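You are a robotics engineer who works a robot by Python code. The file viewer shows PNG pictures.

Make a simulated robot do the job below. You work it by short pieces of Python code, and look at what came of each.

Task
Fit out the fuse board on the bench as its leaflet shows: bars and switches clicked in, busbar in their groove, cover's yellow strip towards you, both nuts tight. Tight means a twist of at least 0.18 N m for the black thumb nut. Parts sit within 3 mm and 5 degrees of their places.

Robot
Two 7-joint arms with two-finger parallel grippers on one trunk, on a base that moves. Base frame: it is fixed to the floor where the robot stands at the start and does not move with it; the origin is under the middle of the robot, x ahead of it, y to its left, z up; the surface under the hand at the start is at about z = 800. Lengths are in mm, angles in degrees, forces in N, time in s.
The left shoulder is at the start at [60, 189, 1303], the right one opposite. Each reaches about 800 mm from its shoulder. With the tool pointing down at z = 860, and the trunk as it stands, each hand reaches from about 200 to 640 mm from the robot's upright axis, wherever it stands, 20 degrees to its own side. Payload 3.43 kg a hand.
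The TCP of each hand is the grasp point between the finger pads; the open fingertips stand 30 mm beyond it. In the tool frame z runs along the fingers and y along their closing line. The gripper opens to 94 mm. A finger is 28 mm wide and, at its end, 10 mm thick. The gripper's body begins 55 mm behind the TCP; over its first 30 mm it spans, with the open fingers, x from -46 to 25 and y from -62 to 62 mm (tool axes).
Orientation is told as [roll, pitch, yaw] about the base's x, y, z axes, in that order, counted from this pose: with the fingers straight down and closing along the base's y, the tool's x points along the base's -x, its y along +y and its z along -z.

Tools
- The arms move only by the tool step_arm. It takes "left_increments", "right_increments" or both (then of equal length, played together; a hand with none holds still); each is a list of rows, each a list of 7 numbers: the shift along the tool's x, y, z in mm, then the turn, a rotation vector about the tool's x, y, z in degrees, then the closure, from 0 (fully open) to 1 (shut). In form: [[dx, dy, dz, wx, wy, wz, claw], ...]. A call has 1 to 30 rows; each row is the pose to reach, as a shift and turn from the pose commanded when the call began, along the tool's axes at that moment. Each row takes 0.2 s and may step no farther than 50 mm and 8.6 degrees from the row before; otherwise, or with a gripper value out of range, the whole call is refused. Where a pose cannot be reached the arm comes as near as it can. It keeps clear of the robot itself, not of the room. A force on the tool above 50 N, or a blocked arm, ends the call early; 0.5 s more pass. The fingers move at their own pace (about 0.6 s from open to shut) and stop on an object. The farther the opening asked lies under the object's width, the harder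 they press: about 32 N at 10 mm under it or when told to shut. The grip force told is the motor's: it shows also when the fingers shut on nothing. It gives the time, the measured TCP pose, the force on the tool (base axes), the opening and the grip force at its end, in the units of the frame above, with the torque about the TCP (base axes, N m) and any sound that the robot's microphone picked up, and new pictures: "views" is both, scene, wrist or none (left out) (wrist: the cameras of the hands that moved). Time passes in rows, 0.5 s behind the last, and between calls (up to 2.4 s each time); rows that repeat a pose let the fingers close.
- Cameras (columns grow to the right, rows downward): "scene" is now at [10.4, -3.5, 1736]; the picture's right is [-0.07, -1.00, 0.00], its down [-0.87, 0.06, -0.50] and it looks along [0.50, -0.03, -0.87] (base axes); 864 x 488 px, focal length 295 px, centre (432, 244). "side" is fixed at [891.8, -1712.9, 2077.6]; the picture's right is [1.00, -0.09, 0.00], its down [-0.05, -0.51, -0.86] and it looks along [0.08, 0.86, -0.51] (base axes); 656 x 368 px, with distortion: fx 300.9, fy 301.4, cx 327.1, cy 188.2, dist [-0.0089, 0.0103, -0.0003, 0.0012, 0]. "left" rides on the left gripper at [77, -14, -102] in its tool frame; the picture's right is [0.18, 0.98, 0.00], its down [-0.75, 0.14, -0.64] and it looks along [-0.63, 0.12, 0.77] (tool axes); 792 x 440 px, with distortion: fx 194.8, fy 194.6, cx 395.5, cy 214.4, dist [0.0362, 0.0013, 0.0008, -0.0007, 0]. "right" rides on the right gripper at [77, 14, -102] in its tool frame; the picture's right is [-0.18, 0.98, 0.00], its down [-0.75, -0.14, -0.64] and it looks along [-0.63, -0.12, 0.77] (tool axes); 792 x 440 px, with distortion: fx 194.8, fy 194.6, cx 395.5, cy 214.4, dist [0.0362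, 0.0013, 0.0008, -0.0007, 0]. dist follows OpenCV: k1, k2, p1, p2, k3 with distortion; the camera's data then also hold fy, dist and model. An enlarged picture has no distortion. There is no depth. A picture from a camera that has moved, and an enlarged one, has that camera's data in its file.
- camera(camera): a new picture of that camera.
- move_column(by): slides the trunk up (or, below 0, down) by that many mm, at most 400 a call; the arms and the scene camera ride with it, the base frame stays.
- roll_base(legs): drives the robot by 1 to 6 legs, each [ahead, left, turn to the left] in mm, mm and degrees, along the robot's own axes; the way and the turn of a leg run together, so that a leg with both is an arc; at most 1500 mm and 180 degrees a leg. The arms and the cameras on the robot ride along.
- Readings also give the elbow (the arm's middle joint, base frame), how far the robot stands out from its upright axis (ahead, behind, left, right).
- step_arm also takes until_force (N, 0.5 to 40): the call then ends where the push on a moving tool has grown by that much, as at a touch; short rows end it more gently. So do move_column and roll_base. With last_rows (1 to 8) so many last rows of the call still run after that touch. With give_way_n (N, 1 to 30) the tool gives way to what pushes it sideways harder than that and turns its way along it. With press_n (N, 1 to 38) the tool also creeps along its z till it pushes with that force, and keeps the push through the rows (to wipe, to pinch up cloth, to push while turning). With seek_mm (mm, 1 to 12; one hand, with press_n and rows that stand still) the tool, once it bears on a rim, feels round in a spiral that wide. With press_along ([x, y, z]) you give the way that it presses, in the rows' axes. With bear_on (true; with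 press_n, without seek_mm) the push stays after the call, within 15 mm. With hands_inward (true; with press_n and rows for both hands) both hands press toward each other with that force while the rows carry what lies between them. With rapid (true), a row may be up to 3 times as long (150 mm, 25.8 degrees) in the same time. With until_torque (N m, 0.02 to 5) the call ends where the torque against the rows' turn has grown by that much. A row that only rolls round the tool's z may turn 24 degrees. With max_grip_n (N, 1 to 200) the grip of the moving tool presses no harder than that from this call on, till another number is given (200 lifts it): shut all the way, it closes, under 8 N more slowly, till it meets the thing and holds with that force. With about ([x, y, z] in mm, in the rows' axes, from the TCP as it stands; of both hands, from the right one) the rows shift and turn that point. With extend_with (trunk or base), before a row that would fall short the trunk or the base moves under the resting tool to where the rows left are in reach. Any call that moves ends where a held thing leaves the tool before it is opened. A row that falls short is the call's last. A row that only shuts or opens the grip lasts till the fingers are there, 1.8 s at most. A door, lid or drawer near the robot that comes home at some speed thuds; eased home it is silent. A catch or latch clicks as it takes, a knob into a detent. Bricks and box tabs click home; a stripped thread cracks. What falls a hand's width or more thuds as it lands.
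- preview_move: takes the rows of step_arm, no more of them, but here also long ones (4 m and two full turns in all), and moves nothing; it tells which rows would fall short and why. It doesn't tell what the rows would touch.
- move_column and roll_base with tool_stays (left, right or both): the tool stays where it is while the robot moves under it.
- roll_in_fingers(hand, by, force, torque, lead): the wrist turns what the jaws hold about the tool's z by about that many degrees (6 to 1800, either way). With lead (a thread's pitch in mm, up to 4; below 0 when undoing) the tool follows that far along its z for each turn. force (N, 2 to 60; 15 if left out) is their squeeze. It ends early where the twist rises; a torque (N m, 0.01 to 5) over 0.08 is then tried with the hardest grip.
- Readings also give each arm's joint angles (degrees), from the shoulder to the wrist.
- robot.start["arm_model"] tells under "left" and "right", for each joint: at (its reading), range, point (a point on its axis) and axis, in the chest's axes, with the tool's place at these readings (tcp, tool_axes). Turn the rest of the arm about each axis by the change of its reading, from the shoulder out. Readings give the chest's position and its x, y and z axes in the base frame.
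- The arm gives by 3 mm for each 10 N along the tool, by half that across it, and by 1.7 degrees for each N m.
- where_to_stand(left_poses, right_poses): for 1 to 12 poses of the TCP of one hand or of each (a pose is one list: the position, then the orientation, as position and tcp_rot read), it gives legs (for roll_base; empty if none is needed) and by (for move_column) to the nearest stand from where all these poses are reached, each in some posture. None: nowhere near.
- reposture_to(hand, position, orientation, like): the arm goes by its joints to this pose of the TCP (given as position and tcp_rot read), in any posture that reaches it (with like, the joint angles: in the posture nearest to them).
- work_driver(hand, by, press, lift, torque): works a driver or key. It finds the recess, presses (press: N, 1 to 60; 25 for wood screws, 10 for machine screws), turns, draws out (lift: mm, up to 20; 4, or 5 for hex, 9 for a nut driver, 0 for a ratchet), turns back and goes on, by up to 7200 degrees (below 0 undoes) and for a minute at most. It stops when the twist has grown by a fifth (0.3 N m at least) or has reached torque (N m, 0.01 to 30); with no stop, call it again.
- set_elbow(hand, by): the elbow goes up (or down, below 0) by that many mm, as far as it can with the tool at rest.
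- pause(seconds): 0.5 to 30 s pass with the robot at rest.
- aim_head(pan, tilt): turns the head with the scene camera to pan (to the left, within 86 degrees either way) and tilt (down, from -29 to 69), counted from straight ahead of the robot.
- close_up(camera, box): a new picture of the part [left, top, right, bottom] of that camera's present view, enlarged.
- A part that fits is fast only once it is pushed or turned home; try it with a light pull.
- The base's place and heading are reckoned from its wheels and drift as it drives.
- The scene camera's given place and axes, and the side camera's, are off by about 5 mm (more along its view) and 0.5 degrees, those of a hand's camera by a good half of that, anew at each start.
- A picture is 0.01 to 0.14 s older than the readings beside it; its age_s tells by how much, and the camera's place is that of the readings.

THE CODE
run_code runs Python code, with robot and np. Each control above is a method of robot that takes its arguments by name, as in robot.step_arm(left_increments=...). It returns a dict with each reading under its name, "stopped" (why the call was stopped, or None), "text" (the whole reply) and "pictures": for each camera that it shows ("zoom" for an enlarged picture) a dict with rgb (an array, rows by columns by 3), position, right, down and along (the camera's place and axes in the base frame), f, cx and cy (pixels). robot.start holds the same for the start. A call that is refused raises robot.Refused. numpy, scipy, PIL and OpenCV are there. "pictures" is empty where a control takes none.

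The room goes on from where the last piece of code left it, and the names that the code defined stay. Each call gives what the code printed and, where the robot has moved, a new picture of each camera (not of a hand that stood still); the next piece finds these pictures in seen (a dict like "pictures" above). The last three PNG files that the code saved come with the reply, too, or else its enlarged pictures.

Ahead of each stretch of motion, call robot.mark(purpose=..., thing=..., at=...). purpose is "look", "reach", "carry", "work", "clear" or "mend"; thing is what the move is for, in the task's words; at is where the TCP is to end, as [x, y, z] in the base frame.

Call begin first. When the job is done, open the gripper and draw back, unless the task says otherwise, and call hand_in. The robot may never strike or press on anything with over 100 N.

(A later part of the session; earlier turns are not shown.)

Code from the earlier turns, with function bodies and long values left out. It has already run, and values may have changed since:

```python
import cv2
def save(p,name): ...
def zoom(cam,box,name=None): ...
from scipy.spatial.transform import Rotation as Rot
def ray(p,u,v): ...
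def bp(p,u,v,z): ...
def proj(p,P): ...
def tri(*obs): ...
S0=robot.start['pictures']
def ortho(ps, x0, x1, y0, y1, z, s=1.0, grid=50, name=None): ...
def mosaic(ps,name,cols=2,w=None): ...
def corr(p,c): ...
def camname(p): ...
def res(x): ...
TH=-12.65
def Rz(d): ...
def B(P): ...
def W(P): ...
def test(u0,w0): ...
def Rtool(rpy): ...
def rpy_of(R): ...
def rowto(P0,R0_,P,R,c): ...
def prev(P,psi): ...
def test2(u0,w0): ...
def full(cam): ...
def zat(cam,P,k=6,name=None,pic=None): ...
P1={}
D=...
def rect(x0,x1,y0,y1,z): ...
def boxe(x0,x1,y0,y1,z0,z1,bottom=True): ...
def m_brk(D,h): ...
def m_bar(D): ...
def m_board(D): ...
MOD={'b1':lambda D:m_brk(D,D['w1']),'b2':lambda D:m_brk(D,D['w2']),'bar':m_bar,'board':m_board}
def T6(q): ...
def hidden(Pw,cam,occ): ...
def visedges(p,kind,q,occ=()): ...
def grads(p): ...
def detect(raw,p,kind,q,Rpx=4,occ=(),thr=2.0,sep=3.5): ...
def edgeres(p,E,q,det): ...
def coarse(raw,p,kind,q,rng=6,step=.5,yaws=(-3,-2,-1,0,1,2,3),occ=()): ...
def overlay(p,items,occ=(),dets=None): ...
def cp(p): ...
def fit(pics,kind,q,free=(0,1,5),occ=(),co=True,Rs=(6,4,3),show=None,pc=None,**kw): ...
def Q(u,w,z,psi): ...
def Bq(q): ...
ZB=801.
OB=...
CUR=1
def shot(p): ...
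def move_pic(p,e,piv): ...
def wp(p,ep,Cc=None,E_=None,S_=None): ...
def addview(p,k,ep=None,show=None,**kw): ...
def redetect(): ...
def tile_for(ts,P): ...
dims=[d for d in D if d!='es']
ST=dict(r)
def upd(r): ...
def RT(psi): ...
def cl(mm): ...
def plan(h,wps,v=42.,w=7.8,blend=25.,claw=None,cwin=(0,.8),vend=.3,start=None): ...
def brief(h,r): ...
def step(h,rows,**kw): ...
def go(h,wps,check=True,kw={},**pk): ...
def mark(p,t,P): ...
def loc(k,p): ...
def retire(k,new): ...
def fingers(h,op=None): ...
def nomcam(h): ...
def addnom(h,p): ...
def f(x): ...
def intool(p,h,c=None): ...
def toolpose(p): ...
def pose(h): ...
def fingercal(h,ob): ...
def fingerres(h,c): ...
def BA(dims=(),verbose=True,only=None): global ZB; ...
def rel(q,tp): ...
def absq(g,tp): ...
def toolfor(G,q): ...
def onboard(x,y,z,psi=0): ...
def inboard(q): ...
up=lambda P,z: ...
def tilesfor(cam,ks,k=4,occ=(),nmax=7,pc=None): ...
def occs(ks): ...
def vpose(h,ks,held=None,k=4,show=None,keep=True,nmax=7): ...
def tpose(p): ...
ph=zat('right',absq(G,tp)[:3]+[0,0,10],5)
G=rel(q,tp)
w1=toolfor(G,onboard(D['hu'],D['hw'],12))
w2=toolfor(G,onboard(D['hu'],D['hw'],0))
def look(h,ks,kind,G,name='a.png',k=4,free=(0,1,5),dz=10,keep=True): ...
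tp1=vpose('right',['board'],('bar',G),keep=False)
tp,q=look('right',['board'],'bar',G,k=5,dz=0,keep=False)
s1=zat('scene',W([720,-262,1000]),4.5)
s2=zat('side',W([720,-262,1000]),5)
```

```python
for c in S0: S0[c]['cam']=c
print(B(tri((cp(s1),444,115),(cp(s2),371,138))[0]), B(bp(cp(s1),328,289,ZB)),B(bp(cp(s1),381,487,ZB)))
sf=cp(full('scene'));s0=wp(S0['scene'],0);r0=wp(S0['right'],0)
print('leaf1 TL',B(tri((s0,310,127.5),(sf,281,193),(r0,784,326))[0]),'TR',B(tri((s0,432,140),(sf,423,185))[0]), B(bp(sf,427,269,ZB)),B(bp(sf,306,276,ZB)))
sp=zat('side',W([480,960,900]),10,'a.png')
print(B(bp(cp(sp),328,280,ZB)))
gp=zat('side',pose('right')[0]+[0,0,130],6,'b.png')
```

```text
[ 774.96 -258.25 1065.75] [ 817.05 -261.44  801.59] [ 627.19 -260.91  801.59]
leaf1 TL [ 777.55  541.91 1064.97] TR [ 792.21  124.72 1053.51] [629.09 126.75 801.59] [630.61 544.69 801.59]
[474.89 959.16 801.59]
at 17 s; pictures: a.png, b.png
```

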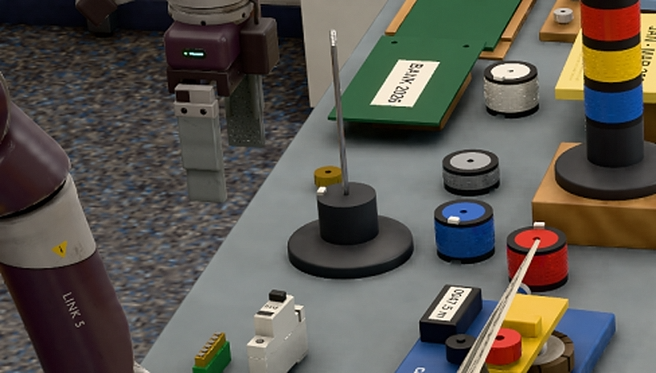

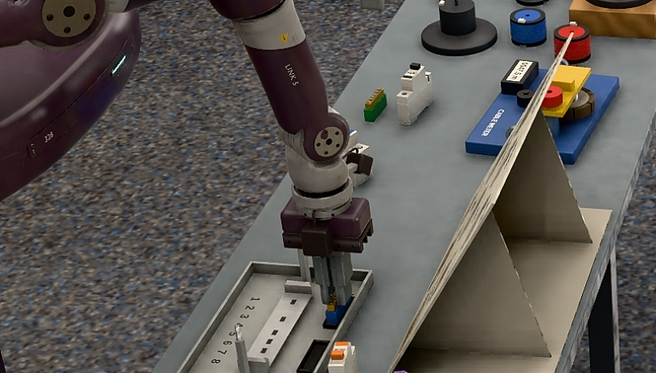

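```python
mark('clear','blue bar',up(tp[0],945))
r=step('right',[[0,0,1.5,0,0,0,cl(17)]])
psi=Bq(OB['main'][1])[5];Pm=loc('main',[-2,0,122])
mark('reach','main switch',loc('main',[0,0,72]))
r=go('right',[(up(tp[0],925),tp[1]),(up(tp[0]*.85+Pm*.15,950),None),(up(Pm*.92+tp[0]*.08,950),RT(psi)),(Pm,RT(psi))],start=tp,claw=cl(56),cwin=(.2,.8))
psi=Bq(OB['green'][1])[5]+90
mark('reach','green bar',loc('green',[0,0,50]))
r=go('left',[(loc('green',[0,0,135]),RT(psi-8)),(loc('green',[0,0,72]),RT(psi))],claw=cl(26))
pg=zat('left',loc('green',[0,0,25]),4)
sh=[];q,i=fit(pg,*OB['green'],show=sh,occ=fingers('left'));print(Bq(q),Bq(OB['green'][1]),i);save(sh[0],'a.png')
```

```text
right t 17.3 pos [536.76 259.57 858.63] rot [  0.08   0.04 -90.3 ] F [ 0.48 -0.3   0.4 ] T [-0.02 -0.    0.03] open 16.8 grip 0.1 | stop: None | ["right joints allow a turn about the tool's z of: [30.0, -310.0]"]
right t 20.9 pos [ 745.77 -192.73  926.81] rot [ -0.04  -0.3  -99.33] F [-0.23  0.56  0.1 ] T [ 0.03 -0.    0.  ] open 56.2 grip 0.0 | stop: None | ["right joints allow a turn about the tool's z of: [80.0, -250.0]"]
left t 24.6 pos [427.01 772.91 873.99] rot [-0.1  -0.09 85.02] F [-0.09  0.39  0.5 ] T [0.   0.04 0.01] open 25.9 grip 0.1 | stop: None | ["left joints allow a turn about the tool's z of: [190.0, -150.0]"]
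[425.99 774.1  801.59   0.     0.    -4.99] [425.1  771.09 801.59   0.     0.    -4.66] (13, 0.32)
at 25 s; pictures: scene, right, left, side, a.png
```

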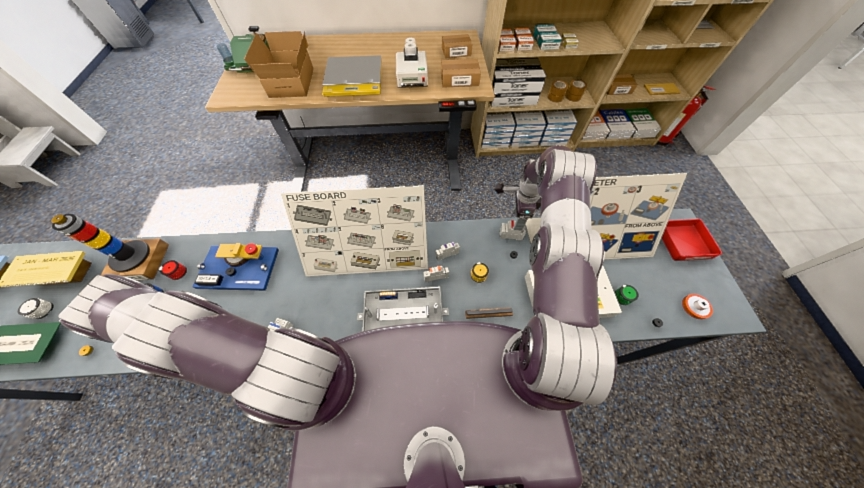

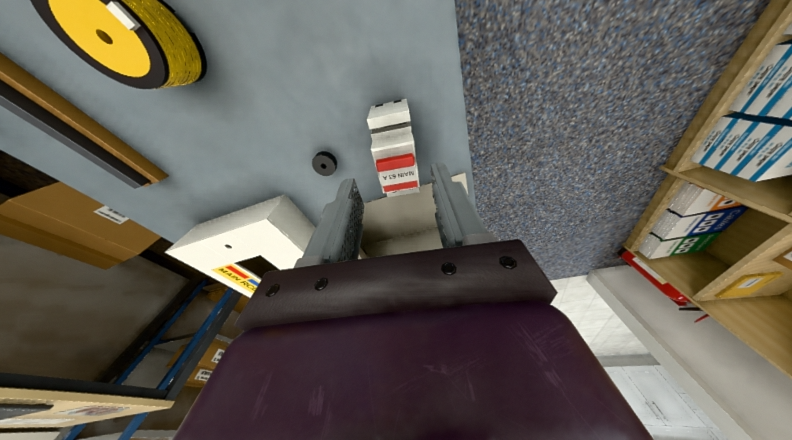

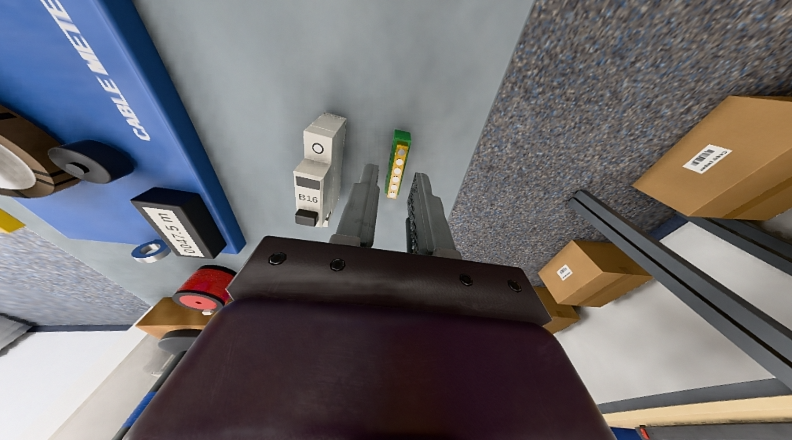

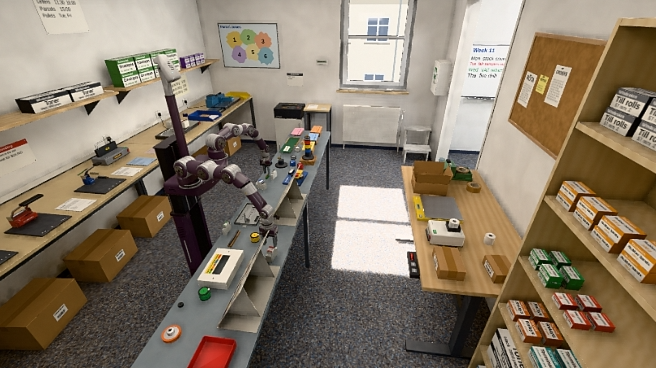

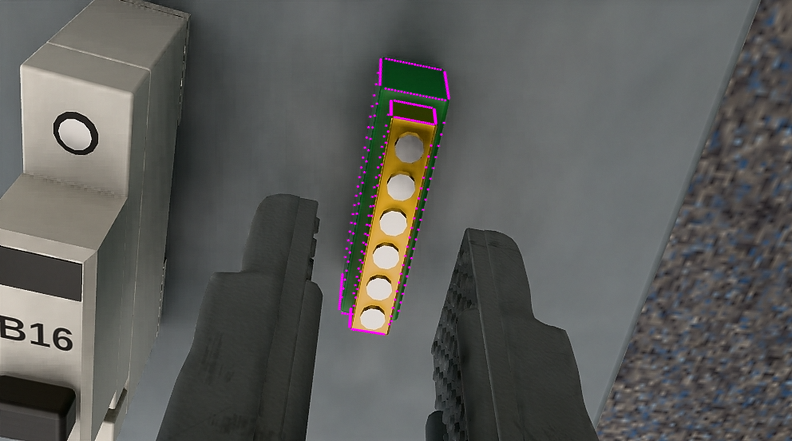

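```python
im=cv2.resize(S0['left']['rgb'][140:200,300:480],None,fx=8,fy=8,interpolation=cv2.INTER_CUBIC);save(np.clip(im*1.6,0,255).astype(np.uint8),'a.png')
addview(pg,'green',occ=fingers('left'));p16=zat('left',loc('b16',[0,0,35]),3.2);print(Bq(addview(p16,'b16',occ=fingers('left'))[0]))
pm=zat('right',loc('main',[0,0,50]),3.5);print(Bq(addview(pm,'main',occ=fingers('right'))[0]))
sb2=zat('scene',loc('board',[20,0,0]),8,'b.png');addview(sb2,'board',yaws=(0,),rng=3)
```

```text
[485.42 781.46 801.59   0.     0.   -99.15]
[ 747.68 -193.22  801.59    0.      0.    -99.32]
at 25 s; pictures: a.png, b.png
```

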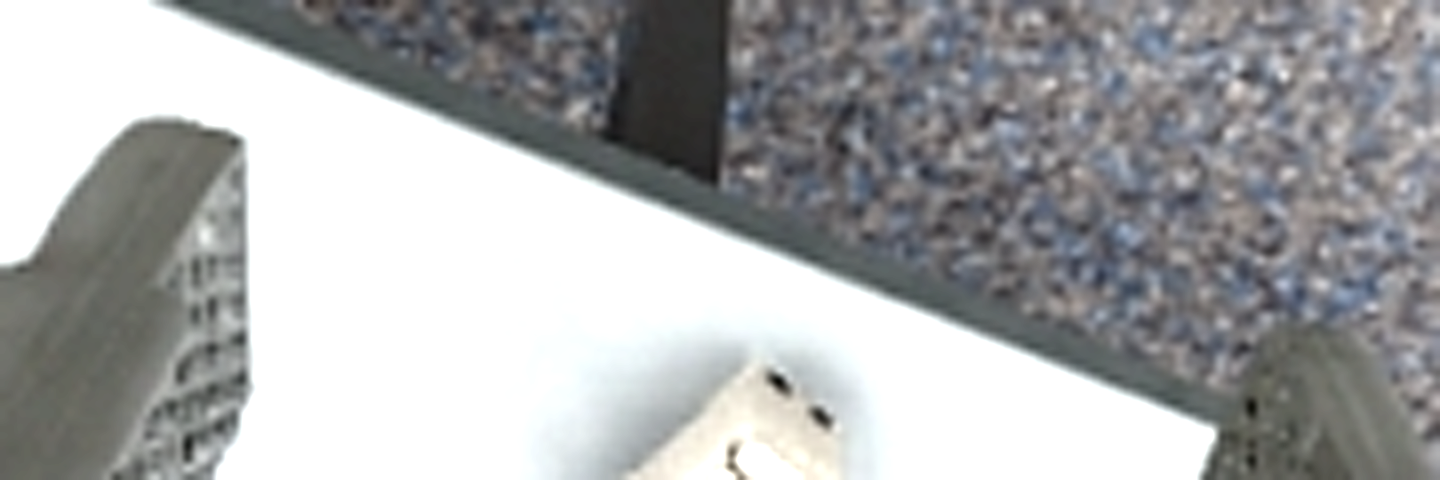

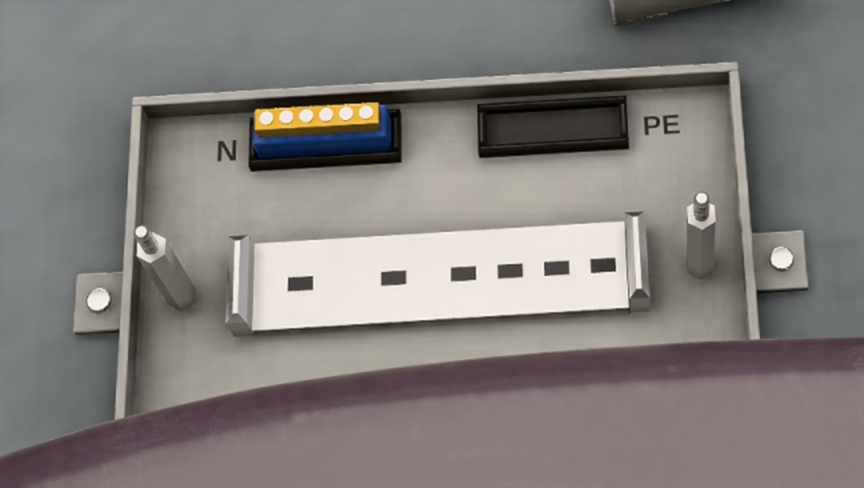

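```python
fingercal('left',[(pg,25.9,(317,200),(467,228)),(S0['left'],94.1,(329.9,156.8),(459.9,179.8))])
BA(dims,only=['board','green','b16','main'])
tp=tpose(pg);print(B(tp[0]),rpy_of(Rz(-TH)@tp[1]))
psi=Bq(OB['green'][1])[5]+90
mark('reach','green bar',loc('green',[0,0,50]))
r=go('left',[(loc('green',[0,0,50]),RT(psi))],claw=cl(19),v=20,start=tp)
tp=vpose('left',['green','b16'],k=3.5);print(B(tp[0]),rpy_of(Rz(-TH)@tp[1]),rel(OB['green'][1],tp)[1])
pg2=zat('left',loc('green',[0,0,25]),5);save(overlay(wp(pg2,CUR),[OB['green']],fingers('left')),'a.png')
```

```text
[12.35 -0.5  28.33  0.9 ] [-0.05  0.76  0.21 -0.72 -0.29 -0.14 -0.35 -0.1 ]
('c', 'scene') [-1.2   4.67 -4.79  0.1  -0.21  0.01] +- [1.01 1.19 0.75 0.12 0.11 0.11]
('c', 'left') [ 1.51 -1.31  0.09 -0.02 -0.02 -0.36] +- [0.29 0.44 0.4  0.11 0.1  0.11]
('c', 'right') [-0.27 -2.84 -0.95  0.09  0.21  0.49] +- [0.23 0.38 0.38 0.08 0.08 0.08]
z [800.61] +- [0.47]
med 0.17039092952196838 shot rms [0.26 0.37 0.41 0.05 0.05 0.07] last [-0.01 -0.01  0.05  0.02 -0.02  0.  ]
b16 [484.22 780.19 -98.89] +- [0.55 0.5  0.1 ]
board [474.23 212.65  -0.3 ] +- [0.29 0.35 0.05]
green [424.52 772.48  -4.66] +- [0.54 0.52 0.1 ]
main [ 747.48 -192.98  -99.28] +- [0.42 0.47 0.08]
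[426.34 772.21 874.51] [-0.01 -0.14 85.2 ]
left t 25.7 pos [422.6  770.78 851.  ] rot [ 0.15  0.18 85.68] F [ 0.91 -0.41  0.  ] T [-0.02 -0.02 -0.02] open 18.8 grip 0.0 | stop: None | ["left joints allow a turn about the tool's z of: [190.0, -150.0]"]
vpose [ 1.82  0.08  0.47  0.18 -0.07  0.07] n 28 med 0.26
[424.31 771.59 851.73] [ 0.14 -0.01 85.76] [-0.9  -0.27 51.12]
at 26 s; pictures: scene, left, side, a.png
```

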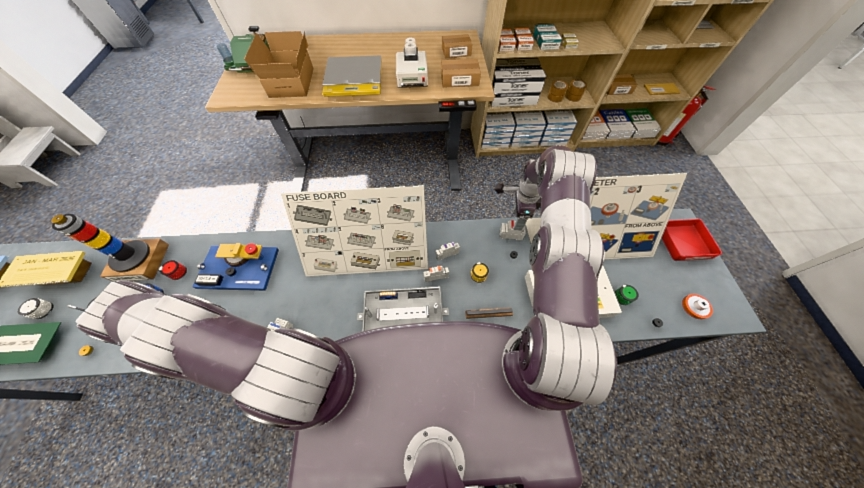

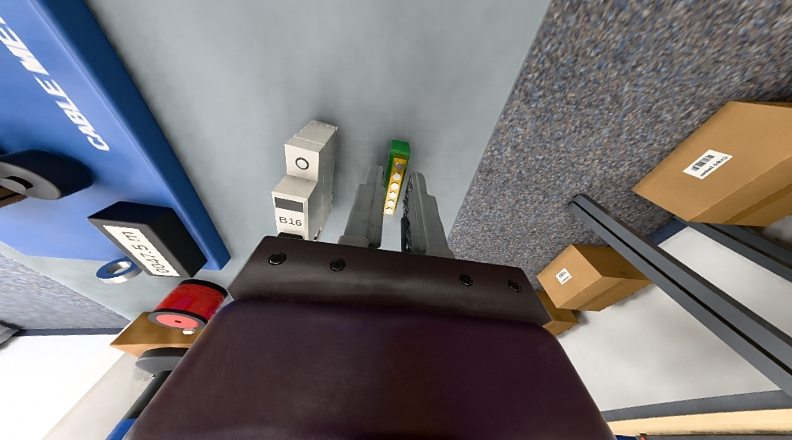

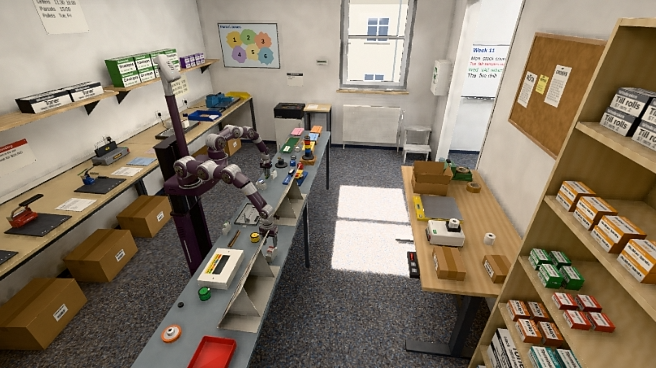

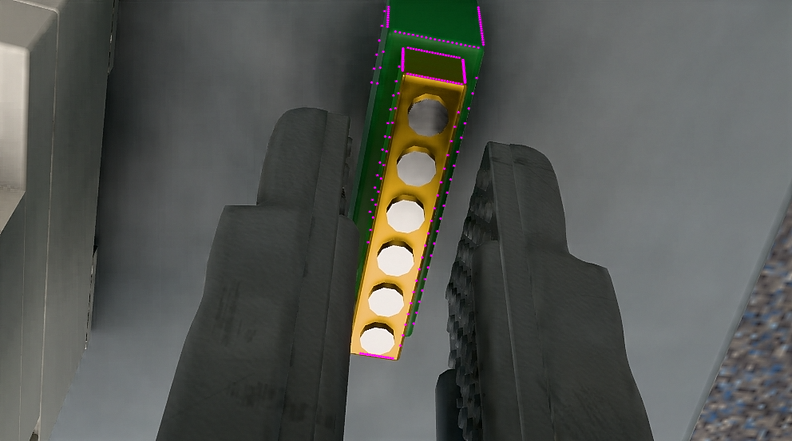

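```python
SSIG=[.9,.9,.9,.15,.15,.15]
r=step('left',[[-0.3,-0.2,1.0,0,0,0.3,1.0]])
tp=vpose('left',['b16'],k=3.5,keep=False)
ph=zat('left',loc('green',[0,0,10]),5);q,i=fit(ph,*OB['green'],pc=[wp(ph,CUR)],co=False,occ=fingers('left'));G=rel(q,tp);print(Bq(q),i,G[1])
assert 6.5<r['left_opening']<9
retire('green','green0')
P,Rl=tp;Pt,Rt=toolfor(G,onboard(D['hu'],-D['hw'],18))
mark('carry','green bar',Pt-[0,0,13])
r=go('left',[(up(P,925),Rl),(up(P*.88+Pt*.12,958),Rl),(up(P*.08+Pt*.92,958),Rt),(up(Pt,915),Rt),(Pt,Rt)],start=tp)
tp,q=look('left',['board','b20'],'bar',G,k=5,dz=0)
```

```text
left t 26.3 pos [423.5  772.3  850.66] rot [-0.37  0.34 85.23] F [ 0.75 -0.14  3.2 ] T [-0.12  0.02  0.01] open 7.9 grip 32.0 | stop: None | ["left joints allow a turn about the tool's z of: [190.0, -150.0]"]
vpose [ 0.32 -0.13  0.32  0.09  0.03  0.01] n 16 med 0.27
[424.07 773.25 800.61   0.     0.    -4.38] (10, 0.33) [-1.12  0.02 50.49]
left t 31.4 pos [534.4  162.39 864.76] rot [-0.03 -0.05 89.34] F [ 0.15  0.24 -0.3 ] T [ 0.   -0.02  0.02] open 7.9 grip 32.1 | stop: None | ["left joints allow a turn about the tool's z of: [360.0, -210.0]"]
vpose [ 0.53 -0.83  0.68  0.12 -0.04  0.04] n 46 med 0.15
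expected [ 61.13 -49.16  14.51   0.43   0.26   0.06] seen [ 61.14 -49.1   14.51   0.43   0.26  -0.48] (10, 0.31)
at 31 s; pictures: scene, left, side, a.png
```

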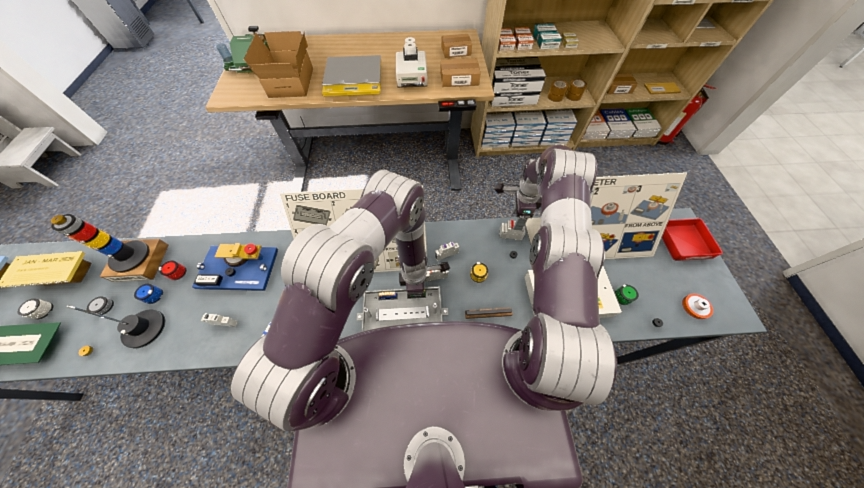

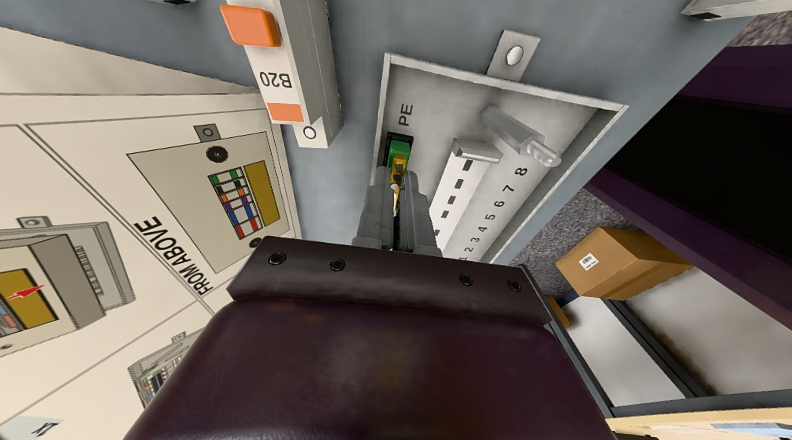

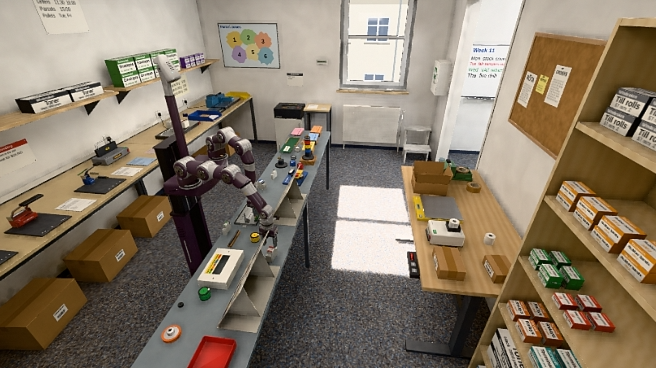

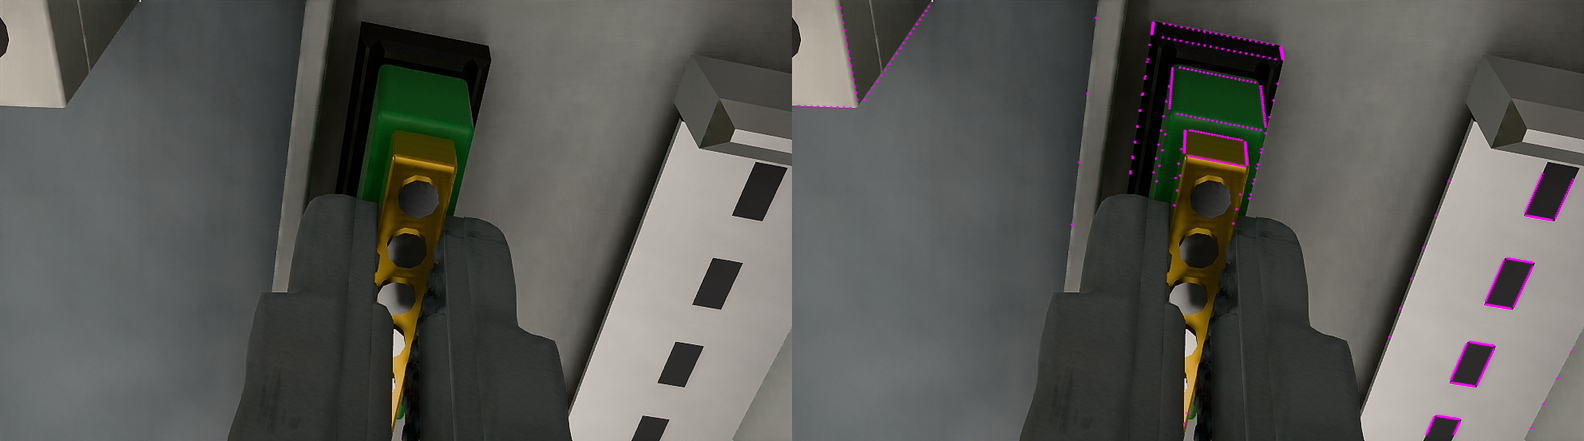

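```python
q[5]+=0.25;G=rel(q,tp)
w1=toolfor(G,onboard(D['hu'],-D['hw'],12));w2=toolfor(G,onboard(D['hu'],-D['hw'],0))
mark('work','green bar',w2[0]+[0,0,5])
r=go('left',[w1,w2],start=tp,v=2.5,blend=1,vend=1,kw=dict(until_force=9))
tp,q=look('left',['board','b20'],'bar',G,k=5,dz=0,keep=False)
def pull(h,F=6.):
    fz=ST[h+'_force'][2];d=(fz+F)*0.35
    return step(h,[[0,0,-d*f,0,0,0,1] for f in (.5,.85,1)])
if 'snap' in r['text']:
    r=pull('left');tp,q=look('left',['board','b20'],'bar',G,k=5,dz=0,keep=False)
```

```text
left t 33.4 pos [534.51 165.27 857.01] rot [-0.22  0.55 89.37] F [-2.3  -4.82  0.2 ] T [-0.07  0.06  0.01] open 7.9 grip 32.0 | stop: stopped in row 7 (left hand): the force on the tool changed by as much as was asked; the commanded pose now lies on the row's line, as far along as the tool got | ["left joints allow a turn about the tool's z of: [360.0, -210.0]", 'heard: snap', "stopped in row 7 (left hand): the force on the tool changed by as much as was asked; the commanded pose now lies on the row's line, as far along as the tool got"]
vpose [ 0.58 -1.21  0.19  0.07  0.06  0.04] n 46 med 0.18
expected [ 61.32 -47.28   6.19  -0.23   0.16  -0.2 ] seen [ 61.21 -47.3    6.19  -0.23   0.16  -0.35] (10, 0.31)
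left t 34.0 pos [534.41 165.23 857.  ] rot [-0.27  0.55 89.37] F [ 0.49 -3.99 -7.8 ] T [-0.09  0.01  0.  ] open 7.9 grip 32.3 | stop: None | ["left joints allow a turn about the tool's z of: [360.0, -210.0]"]
vpose [ 0.63 -1.17  0.19  0.06  0.05  0.05] n 44 med 0.2
expected [ 61.31 -47.29   6.17  -0.24   0.1   -0.2 ] seen [ 61.41 -47.29   6.17  -0.24   0.1   -0.94] (11, 0.43)
at 34 s; pictures: scene, left, side, a.png
```

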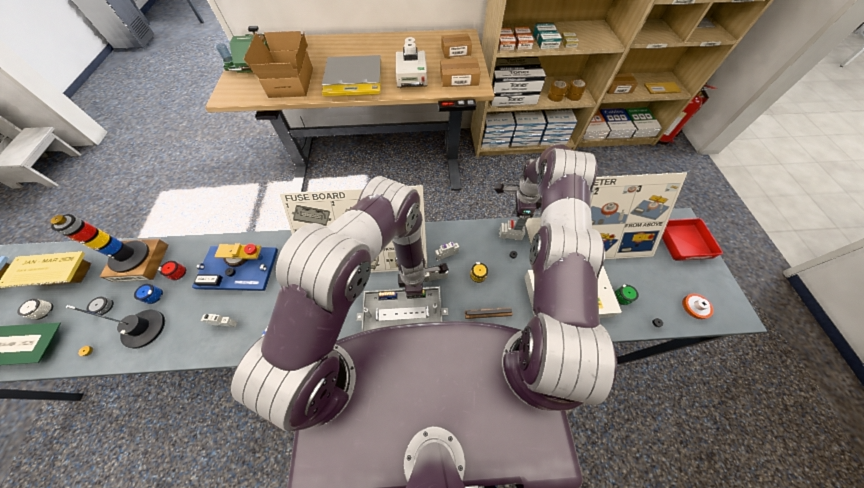

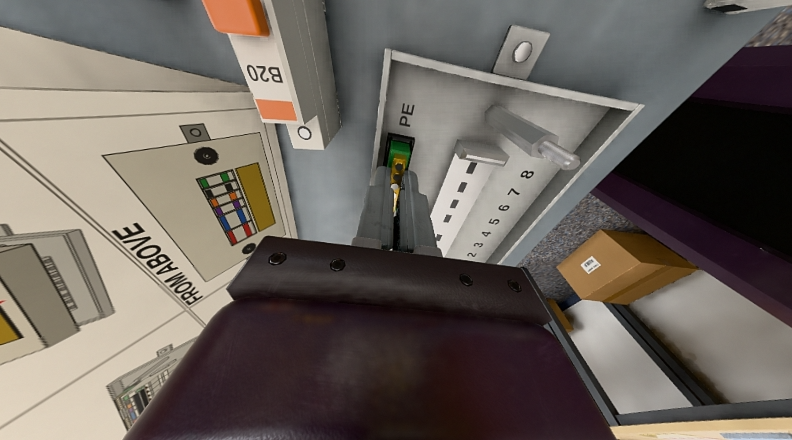

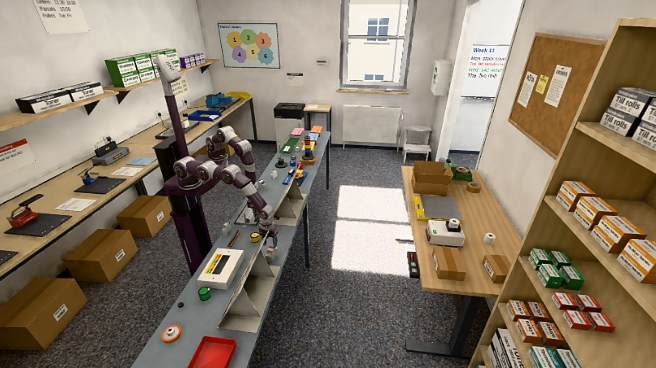

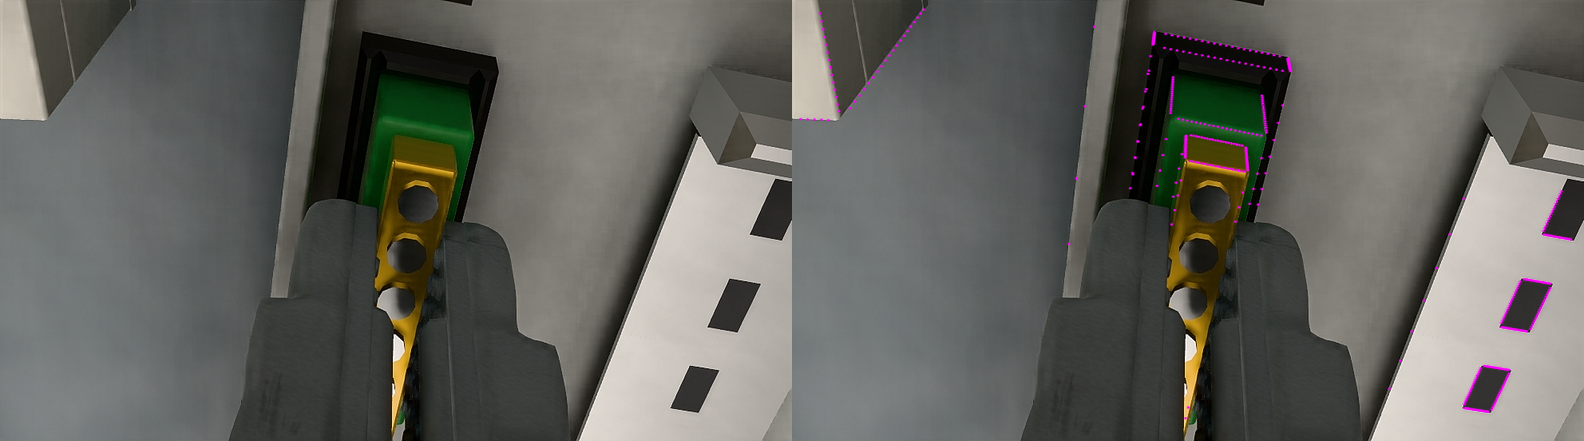

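```python
def bright(im,g=.5): return (255*(im/255.)**g).astype(np.uint8)
def drawpts(p,segs,col=(255,0,255),im=None):
    im=p['rgb'].copy() if im is None else im
    for A_,B_ in segs:
        for x in proj(p,np.linspace(A_,B_,14)): cv2.circle(im,(int(round(x[0]*16)),int(round(x[1]*16))),8,col,-1,cv2.LINE_AA,4)
    return im
out=[]
for n,yy,box in [('hold_l',-74.2,(100,110,260,220)),('hold_r',-19.8,(240,0,400,110))]:
    p=wp(P1[n],1);im=bright(p['rgb'])
    for z,col in [(3,(255,0,0)),(6,(0,255,0))]: im=drawpts(p,[(loc('board',[54,yy,z]),loc('board',[68,yy,z]))],col,im)
    out.append(cv2.resize(im[box[1]:box[3],box[0]:box[2]],None,fx=5,fy=5,interpolation=cv2.INTER_CUBIC))
mosaic(out,'a.png')
```

```text
at 34 s; pictures: a.png
```

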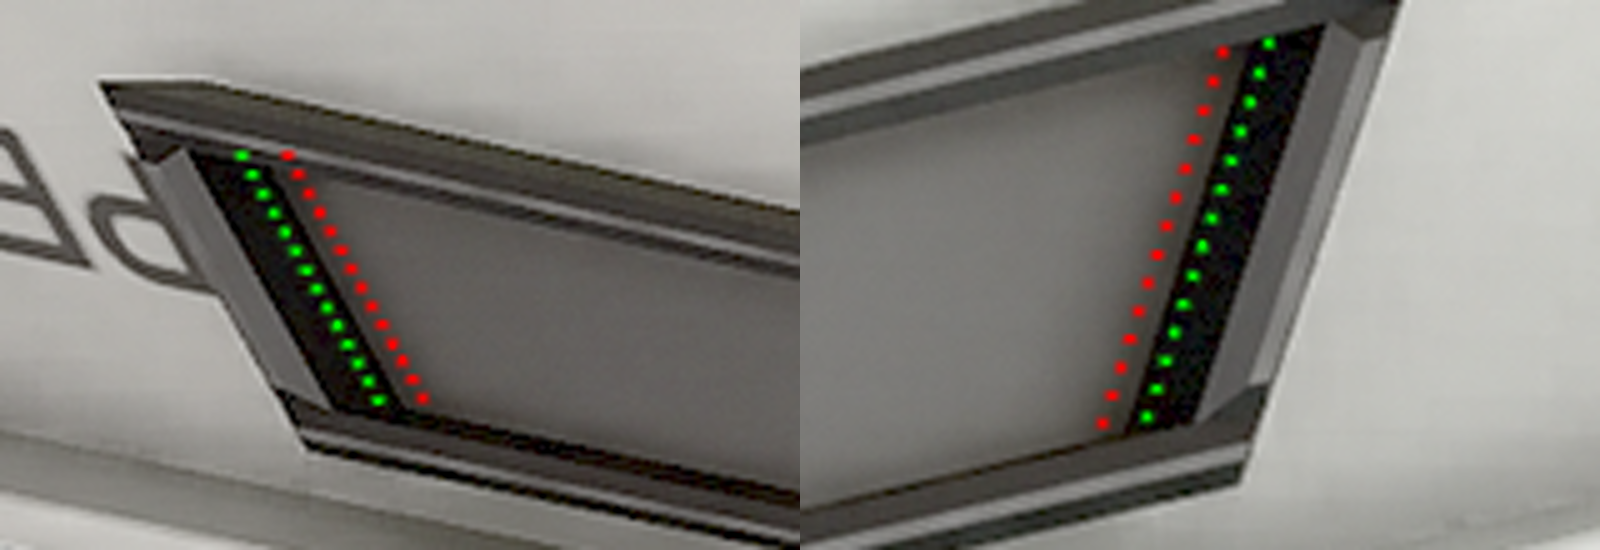

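```python
OB['green']=('bar',q)
mark('clear','green bar',up(tp[0],945))
r=step('left',[[0,0,2,0,0,0,cl(17)]])
psi=Bq(OB['rcd'][1])[5]+90;Pm=loc('rcd',[0,0,118])
mark('reach','RCD switch',loc('rcd',[0,0,80]))
r=go('left',[(up(tp[0],925),tp[1]),(up(tp[0]*.85+Pm*.15,950),None),(up(Pm*.92+tp[0]*.08,950),RT(psi)),(Pm,RT(psi))],start=tp,claw=cl(64),cwin=(.2,.8))
def relook(h,k,kz=3.5,dz=45,name='a.png'):
    p=zat(h,loc(k,[0,0,dz]),kz);sh=[];q,i=fit(p,*OB[k],show=sh,occ=fingers(h),pc=[wp(p,CUR)]);print(k,'seen',Bq(q),'map',Bq(OB[k][1]),i);save(sh[0],name);return p,q
pr,_=relook('left','rcd',name='a.png');pm,_=relook('right','main',name='b.png')
sb2=zat('scene',loc('board',[40,0,0]),10,'c.png')
```

```text
left t 34.8 pos [534.15 165.24 856.19] rot [-0.12  0.43 89.47] F [ 0.21 -0.47 -0.1 ] T [ 0.01  0.   -0.01] open 16.8 grip 0.1 | stop: None | ["left joints allow a turn about the tool's z of: [360.0, -210.0]"]
left t 38.7 pos [427.59 592.01 919.42] rot [-0.29 -0.07 69.57] F [-0.58  0.28  0.  ] T [ 0.   -0.02 -0.01] open 62.3 grip 0.1 | stop: None | ["left joints allow a turn about the tool's z of: [180.0, -160.0]"]
rcd seen [429.68 590.72 800.61   0.     0.   -20.57] map [429.89 590.65 800.61   0.     0.   -20.55] (26, 0.3)
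main seen [ 748.31 -193.01  800.61    0.      0.    -99.33] map [ 747.48 -192.98  800.61    0.      0.    -99.28] (23, 0.17)
at 39 s; pictures: scene, left, side, a.png, b.png, c.png
```

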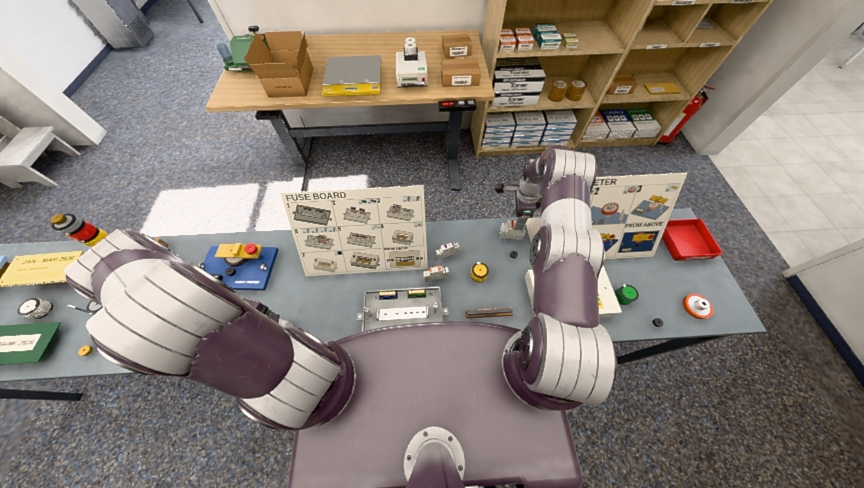

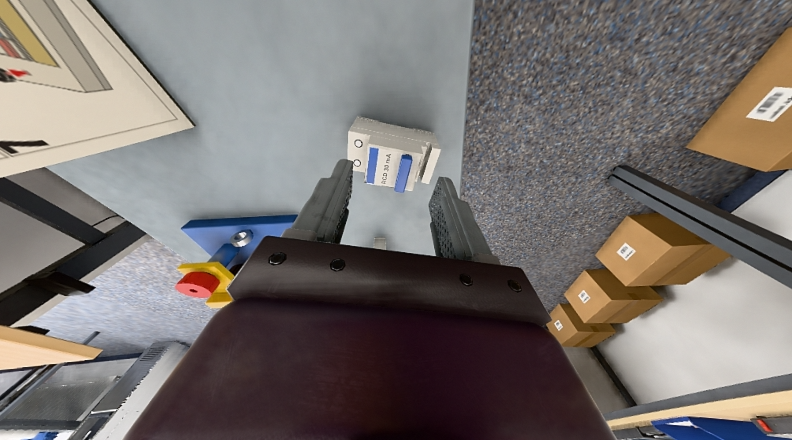

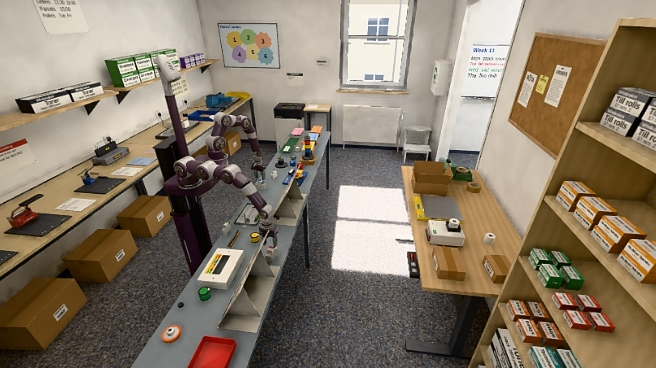

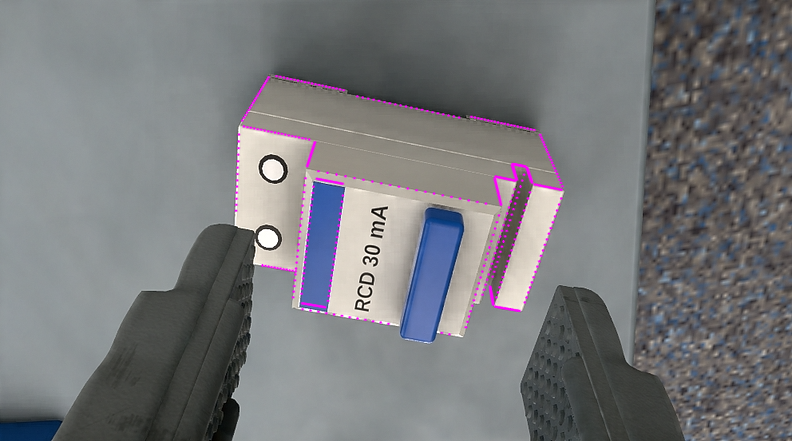

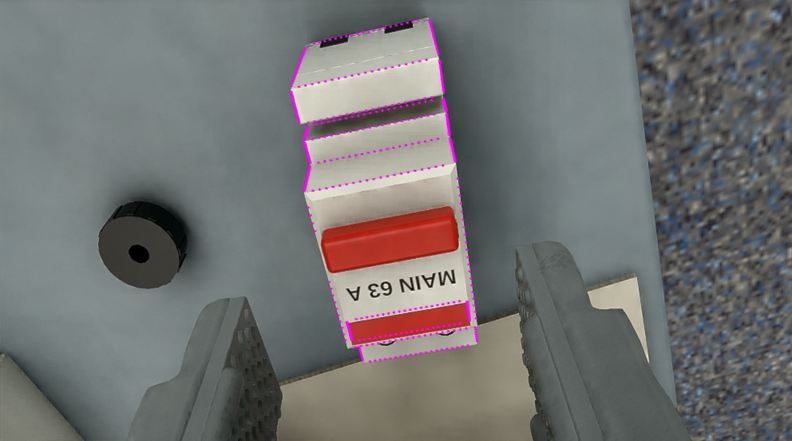

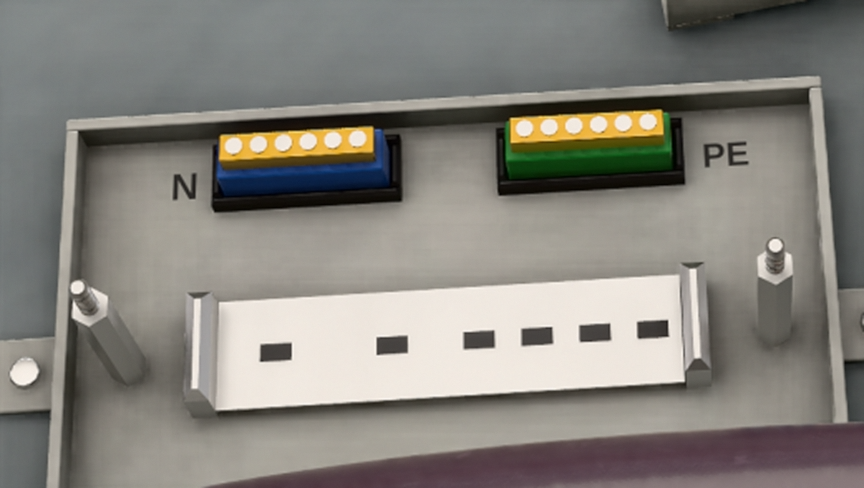

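```python
addview(pr,'rcd',occ=fingers('left'))
tp=vpose('right',['main'],k=3.5)
psi=Bq(OB['main'][1])[5]
mark('reach','main switch',loc('main',[0,0,72]))
r=go('right',[(loc('main',[0,0,105]),RT(psi)),(loc('main',[0,0,72]),RT(psi))],start=tp,claw=cl(48),v=25,blend=8)
tp=vpose('right',['main'],k=3.5);g=rel(OB['main'][1],tp);print(g[1],rpy_of(Rz(-TH)@tp[1]))
save(overlay(wp(zat('right',loc('main',[0,0,45]),3),CUR),[OB['main']],fingers('right')),'a.png')
```

```text
vpose [-0.65  0.15 -0.62 -0.01  0.08  0.  ] n 23 med 0.13
right t 39.9 pos [ 747.99 -193.5   873.43] rot [ -0.08   0.14 -99.36] F [ 0.14 -0.17  0.2 ] T [ 0.02  0.02 -0.01] open 48.7 grip 0.0 | stop: None | ["right joints allow a turn about the tool's z of: [90.0, -250.0]"]
vpose [-0.22  0.89 -0.51  0.    0.06  0.01] n 24 med 0.19
[-0.42  0.22 72.37] [ -0.14   0.12 -99.34]
at 40 s; pictures: scene, right, side, a.png
```

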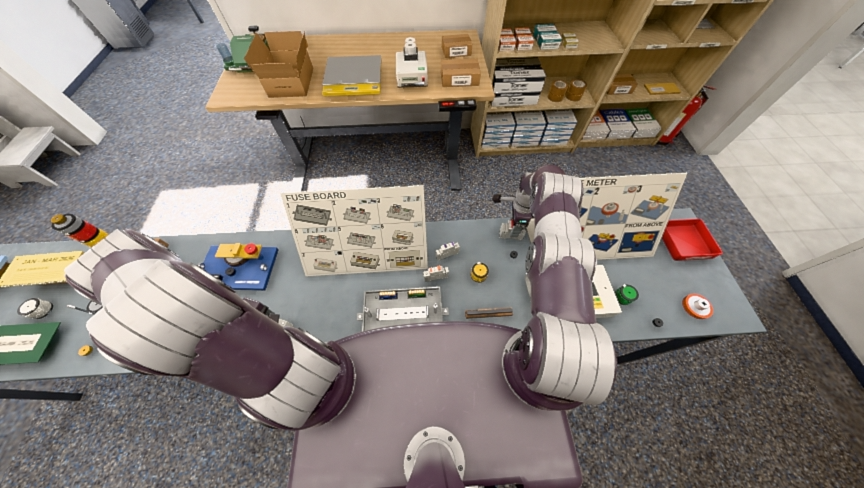

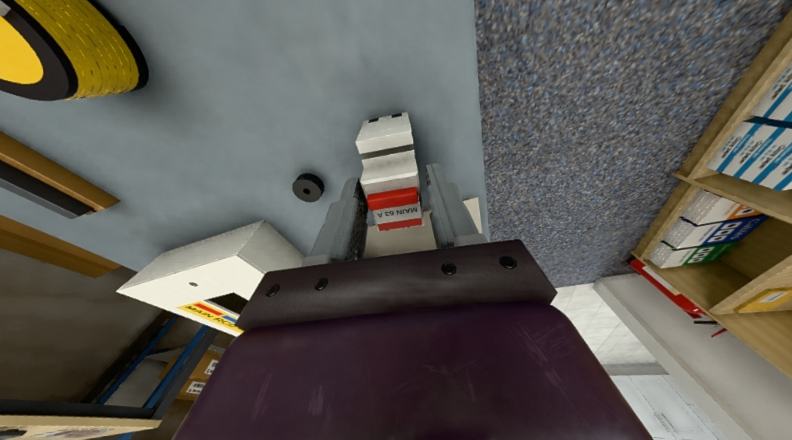

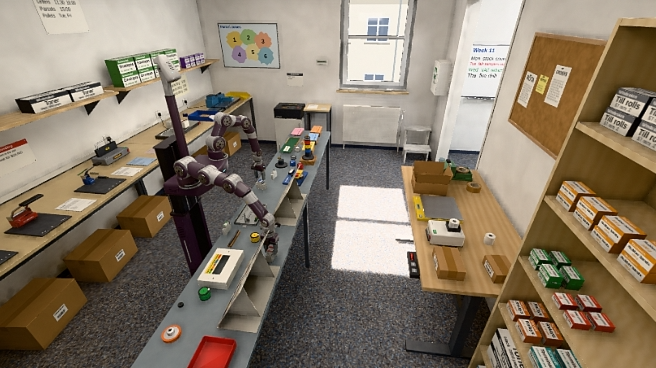

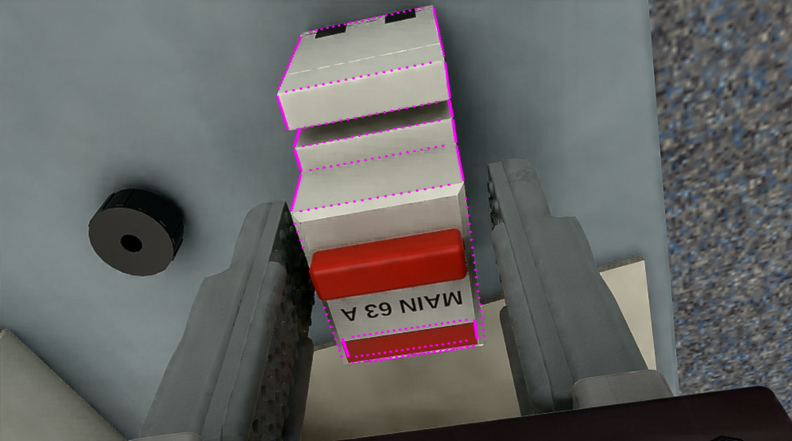

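```python
def inhand(h,kind,G,k=3.5,dz=40,free=range(6),name=None):
    tp=pose(h);ph=zat(h,loc(absq(G,tp),[0,0,dz]),k);pc=cp(ph);tp=toolpose(ph)
    q,i=fit(ph,kind,absq(G,tp),pc=[pc],co=False,occ=fingers(h),free=free,Rs=(10,6,4,3));g=rel(q,tp)
    print('in hand',g[1],'drot',np.degrees(Rot.from_matrix(g[0]@G[0].T).as_rotvec()),i)
    if name: save(overlay(pc,[(kind,q)],fingers(h)),name)
    return g
r=step('right',[[0,0.2,0,0,0,0,1.0]])
G=inhand('right','b2',g);assert 33<r['right_opening']<37
retire('main','main0')
P,Rl=tp;Pt,Rt=toolfor(G,onboard(0,D['y1']-7,20))
mark('carry','main switch',toolfor(G,onboard(0,D['y1'],6.3))[0])
r=go('right',[(up(P,945)+W([-8,8,0]),Rl),(up(P*.87+Pt*.13,982),Rl),(up(P*.08+Pt*.92,980),RT(-9)),(up(Pt,945),Rt),(Pt,Rt)],start=tp)
G=inhand('right','b2',G)
tp,q=look('right',['board'],'b2',G,k=3,dz=20)
```

```text
right t 40.4 pos [ 748.14 -193.83  873.68] rot [ -0.1    0.11 -99.34] F [-0.01  1.43  2.2 ] T [-0.   -0.03 -0.02] open 36.2 grip 31.9 | stop: None | ["right joints allow a turn about the tool's z of: [90.0, -250.0]"]
in hand [-0.45 -0.22 72.5 ] drot [ 0.11 -0.24  0.27] (16, 0.14)
right t 44.6 pos [473.4  262.46 890.88] rot [-0.18  0.13 -0.01] F [-0.49 -0.11 -2.2 ] T [-0.01  0.03  0.02] open 36.2 grip 32.3 | stop: None | ["right joints allow a turn about the tool's z of: [120.0, -230.0]"]
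in hand [-2.07 -0.16 71.07] drot [ 0.05 -1.96 -0.21] (18, 0.3)
vpose [-0.69 -0.01 -0.16  0.01  0.04 -0.11] n 54 med 0.01
expected [ 0.   49.12 18.97 -0.19 -2.15  0.2 ] seen [-0.03 49.11 18.97 -0.19 -2.15  0.16] (20, 0.24)
at 45 s; pictures: scene, right, side, a.png
```

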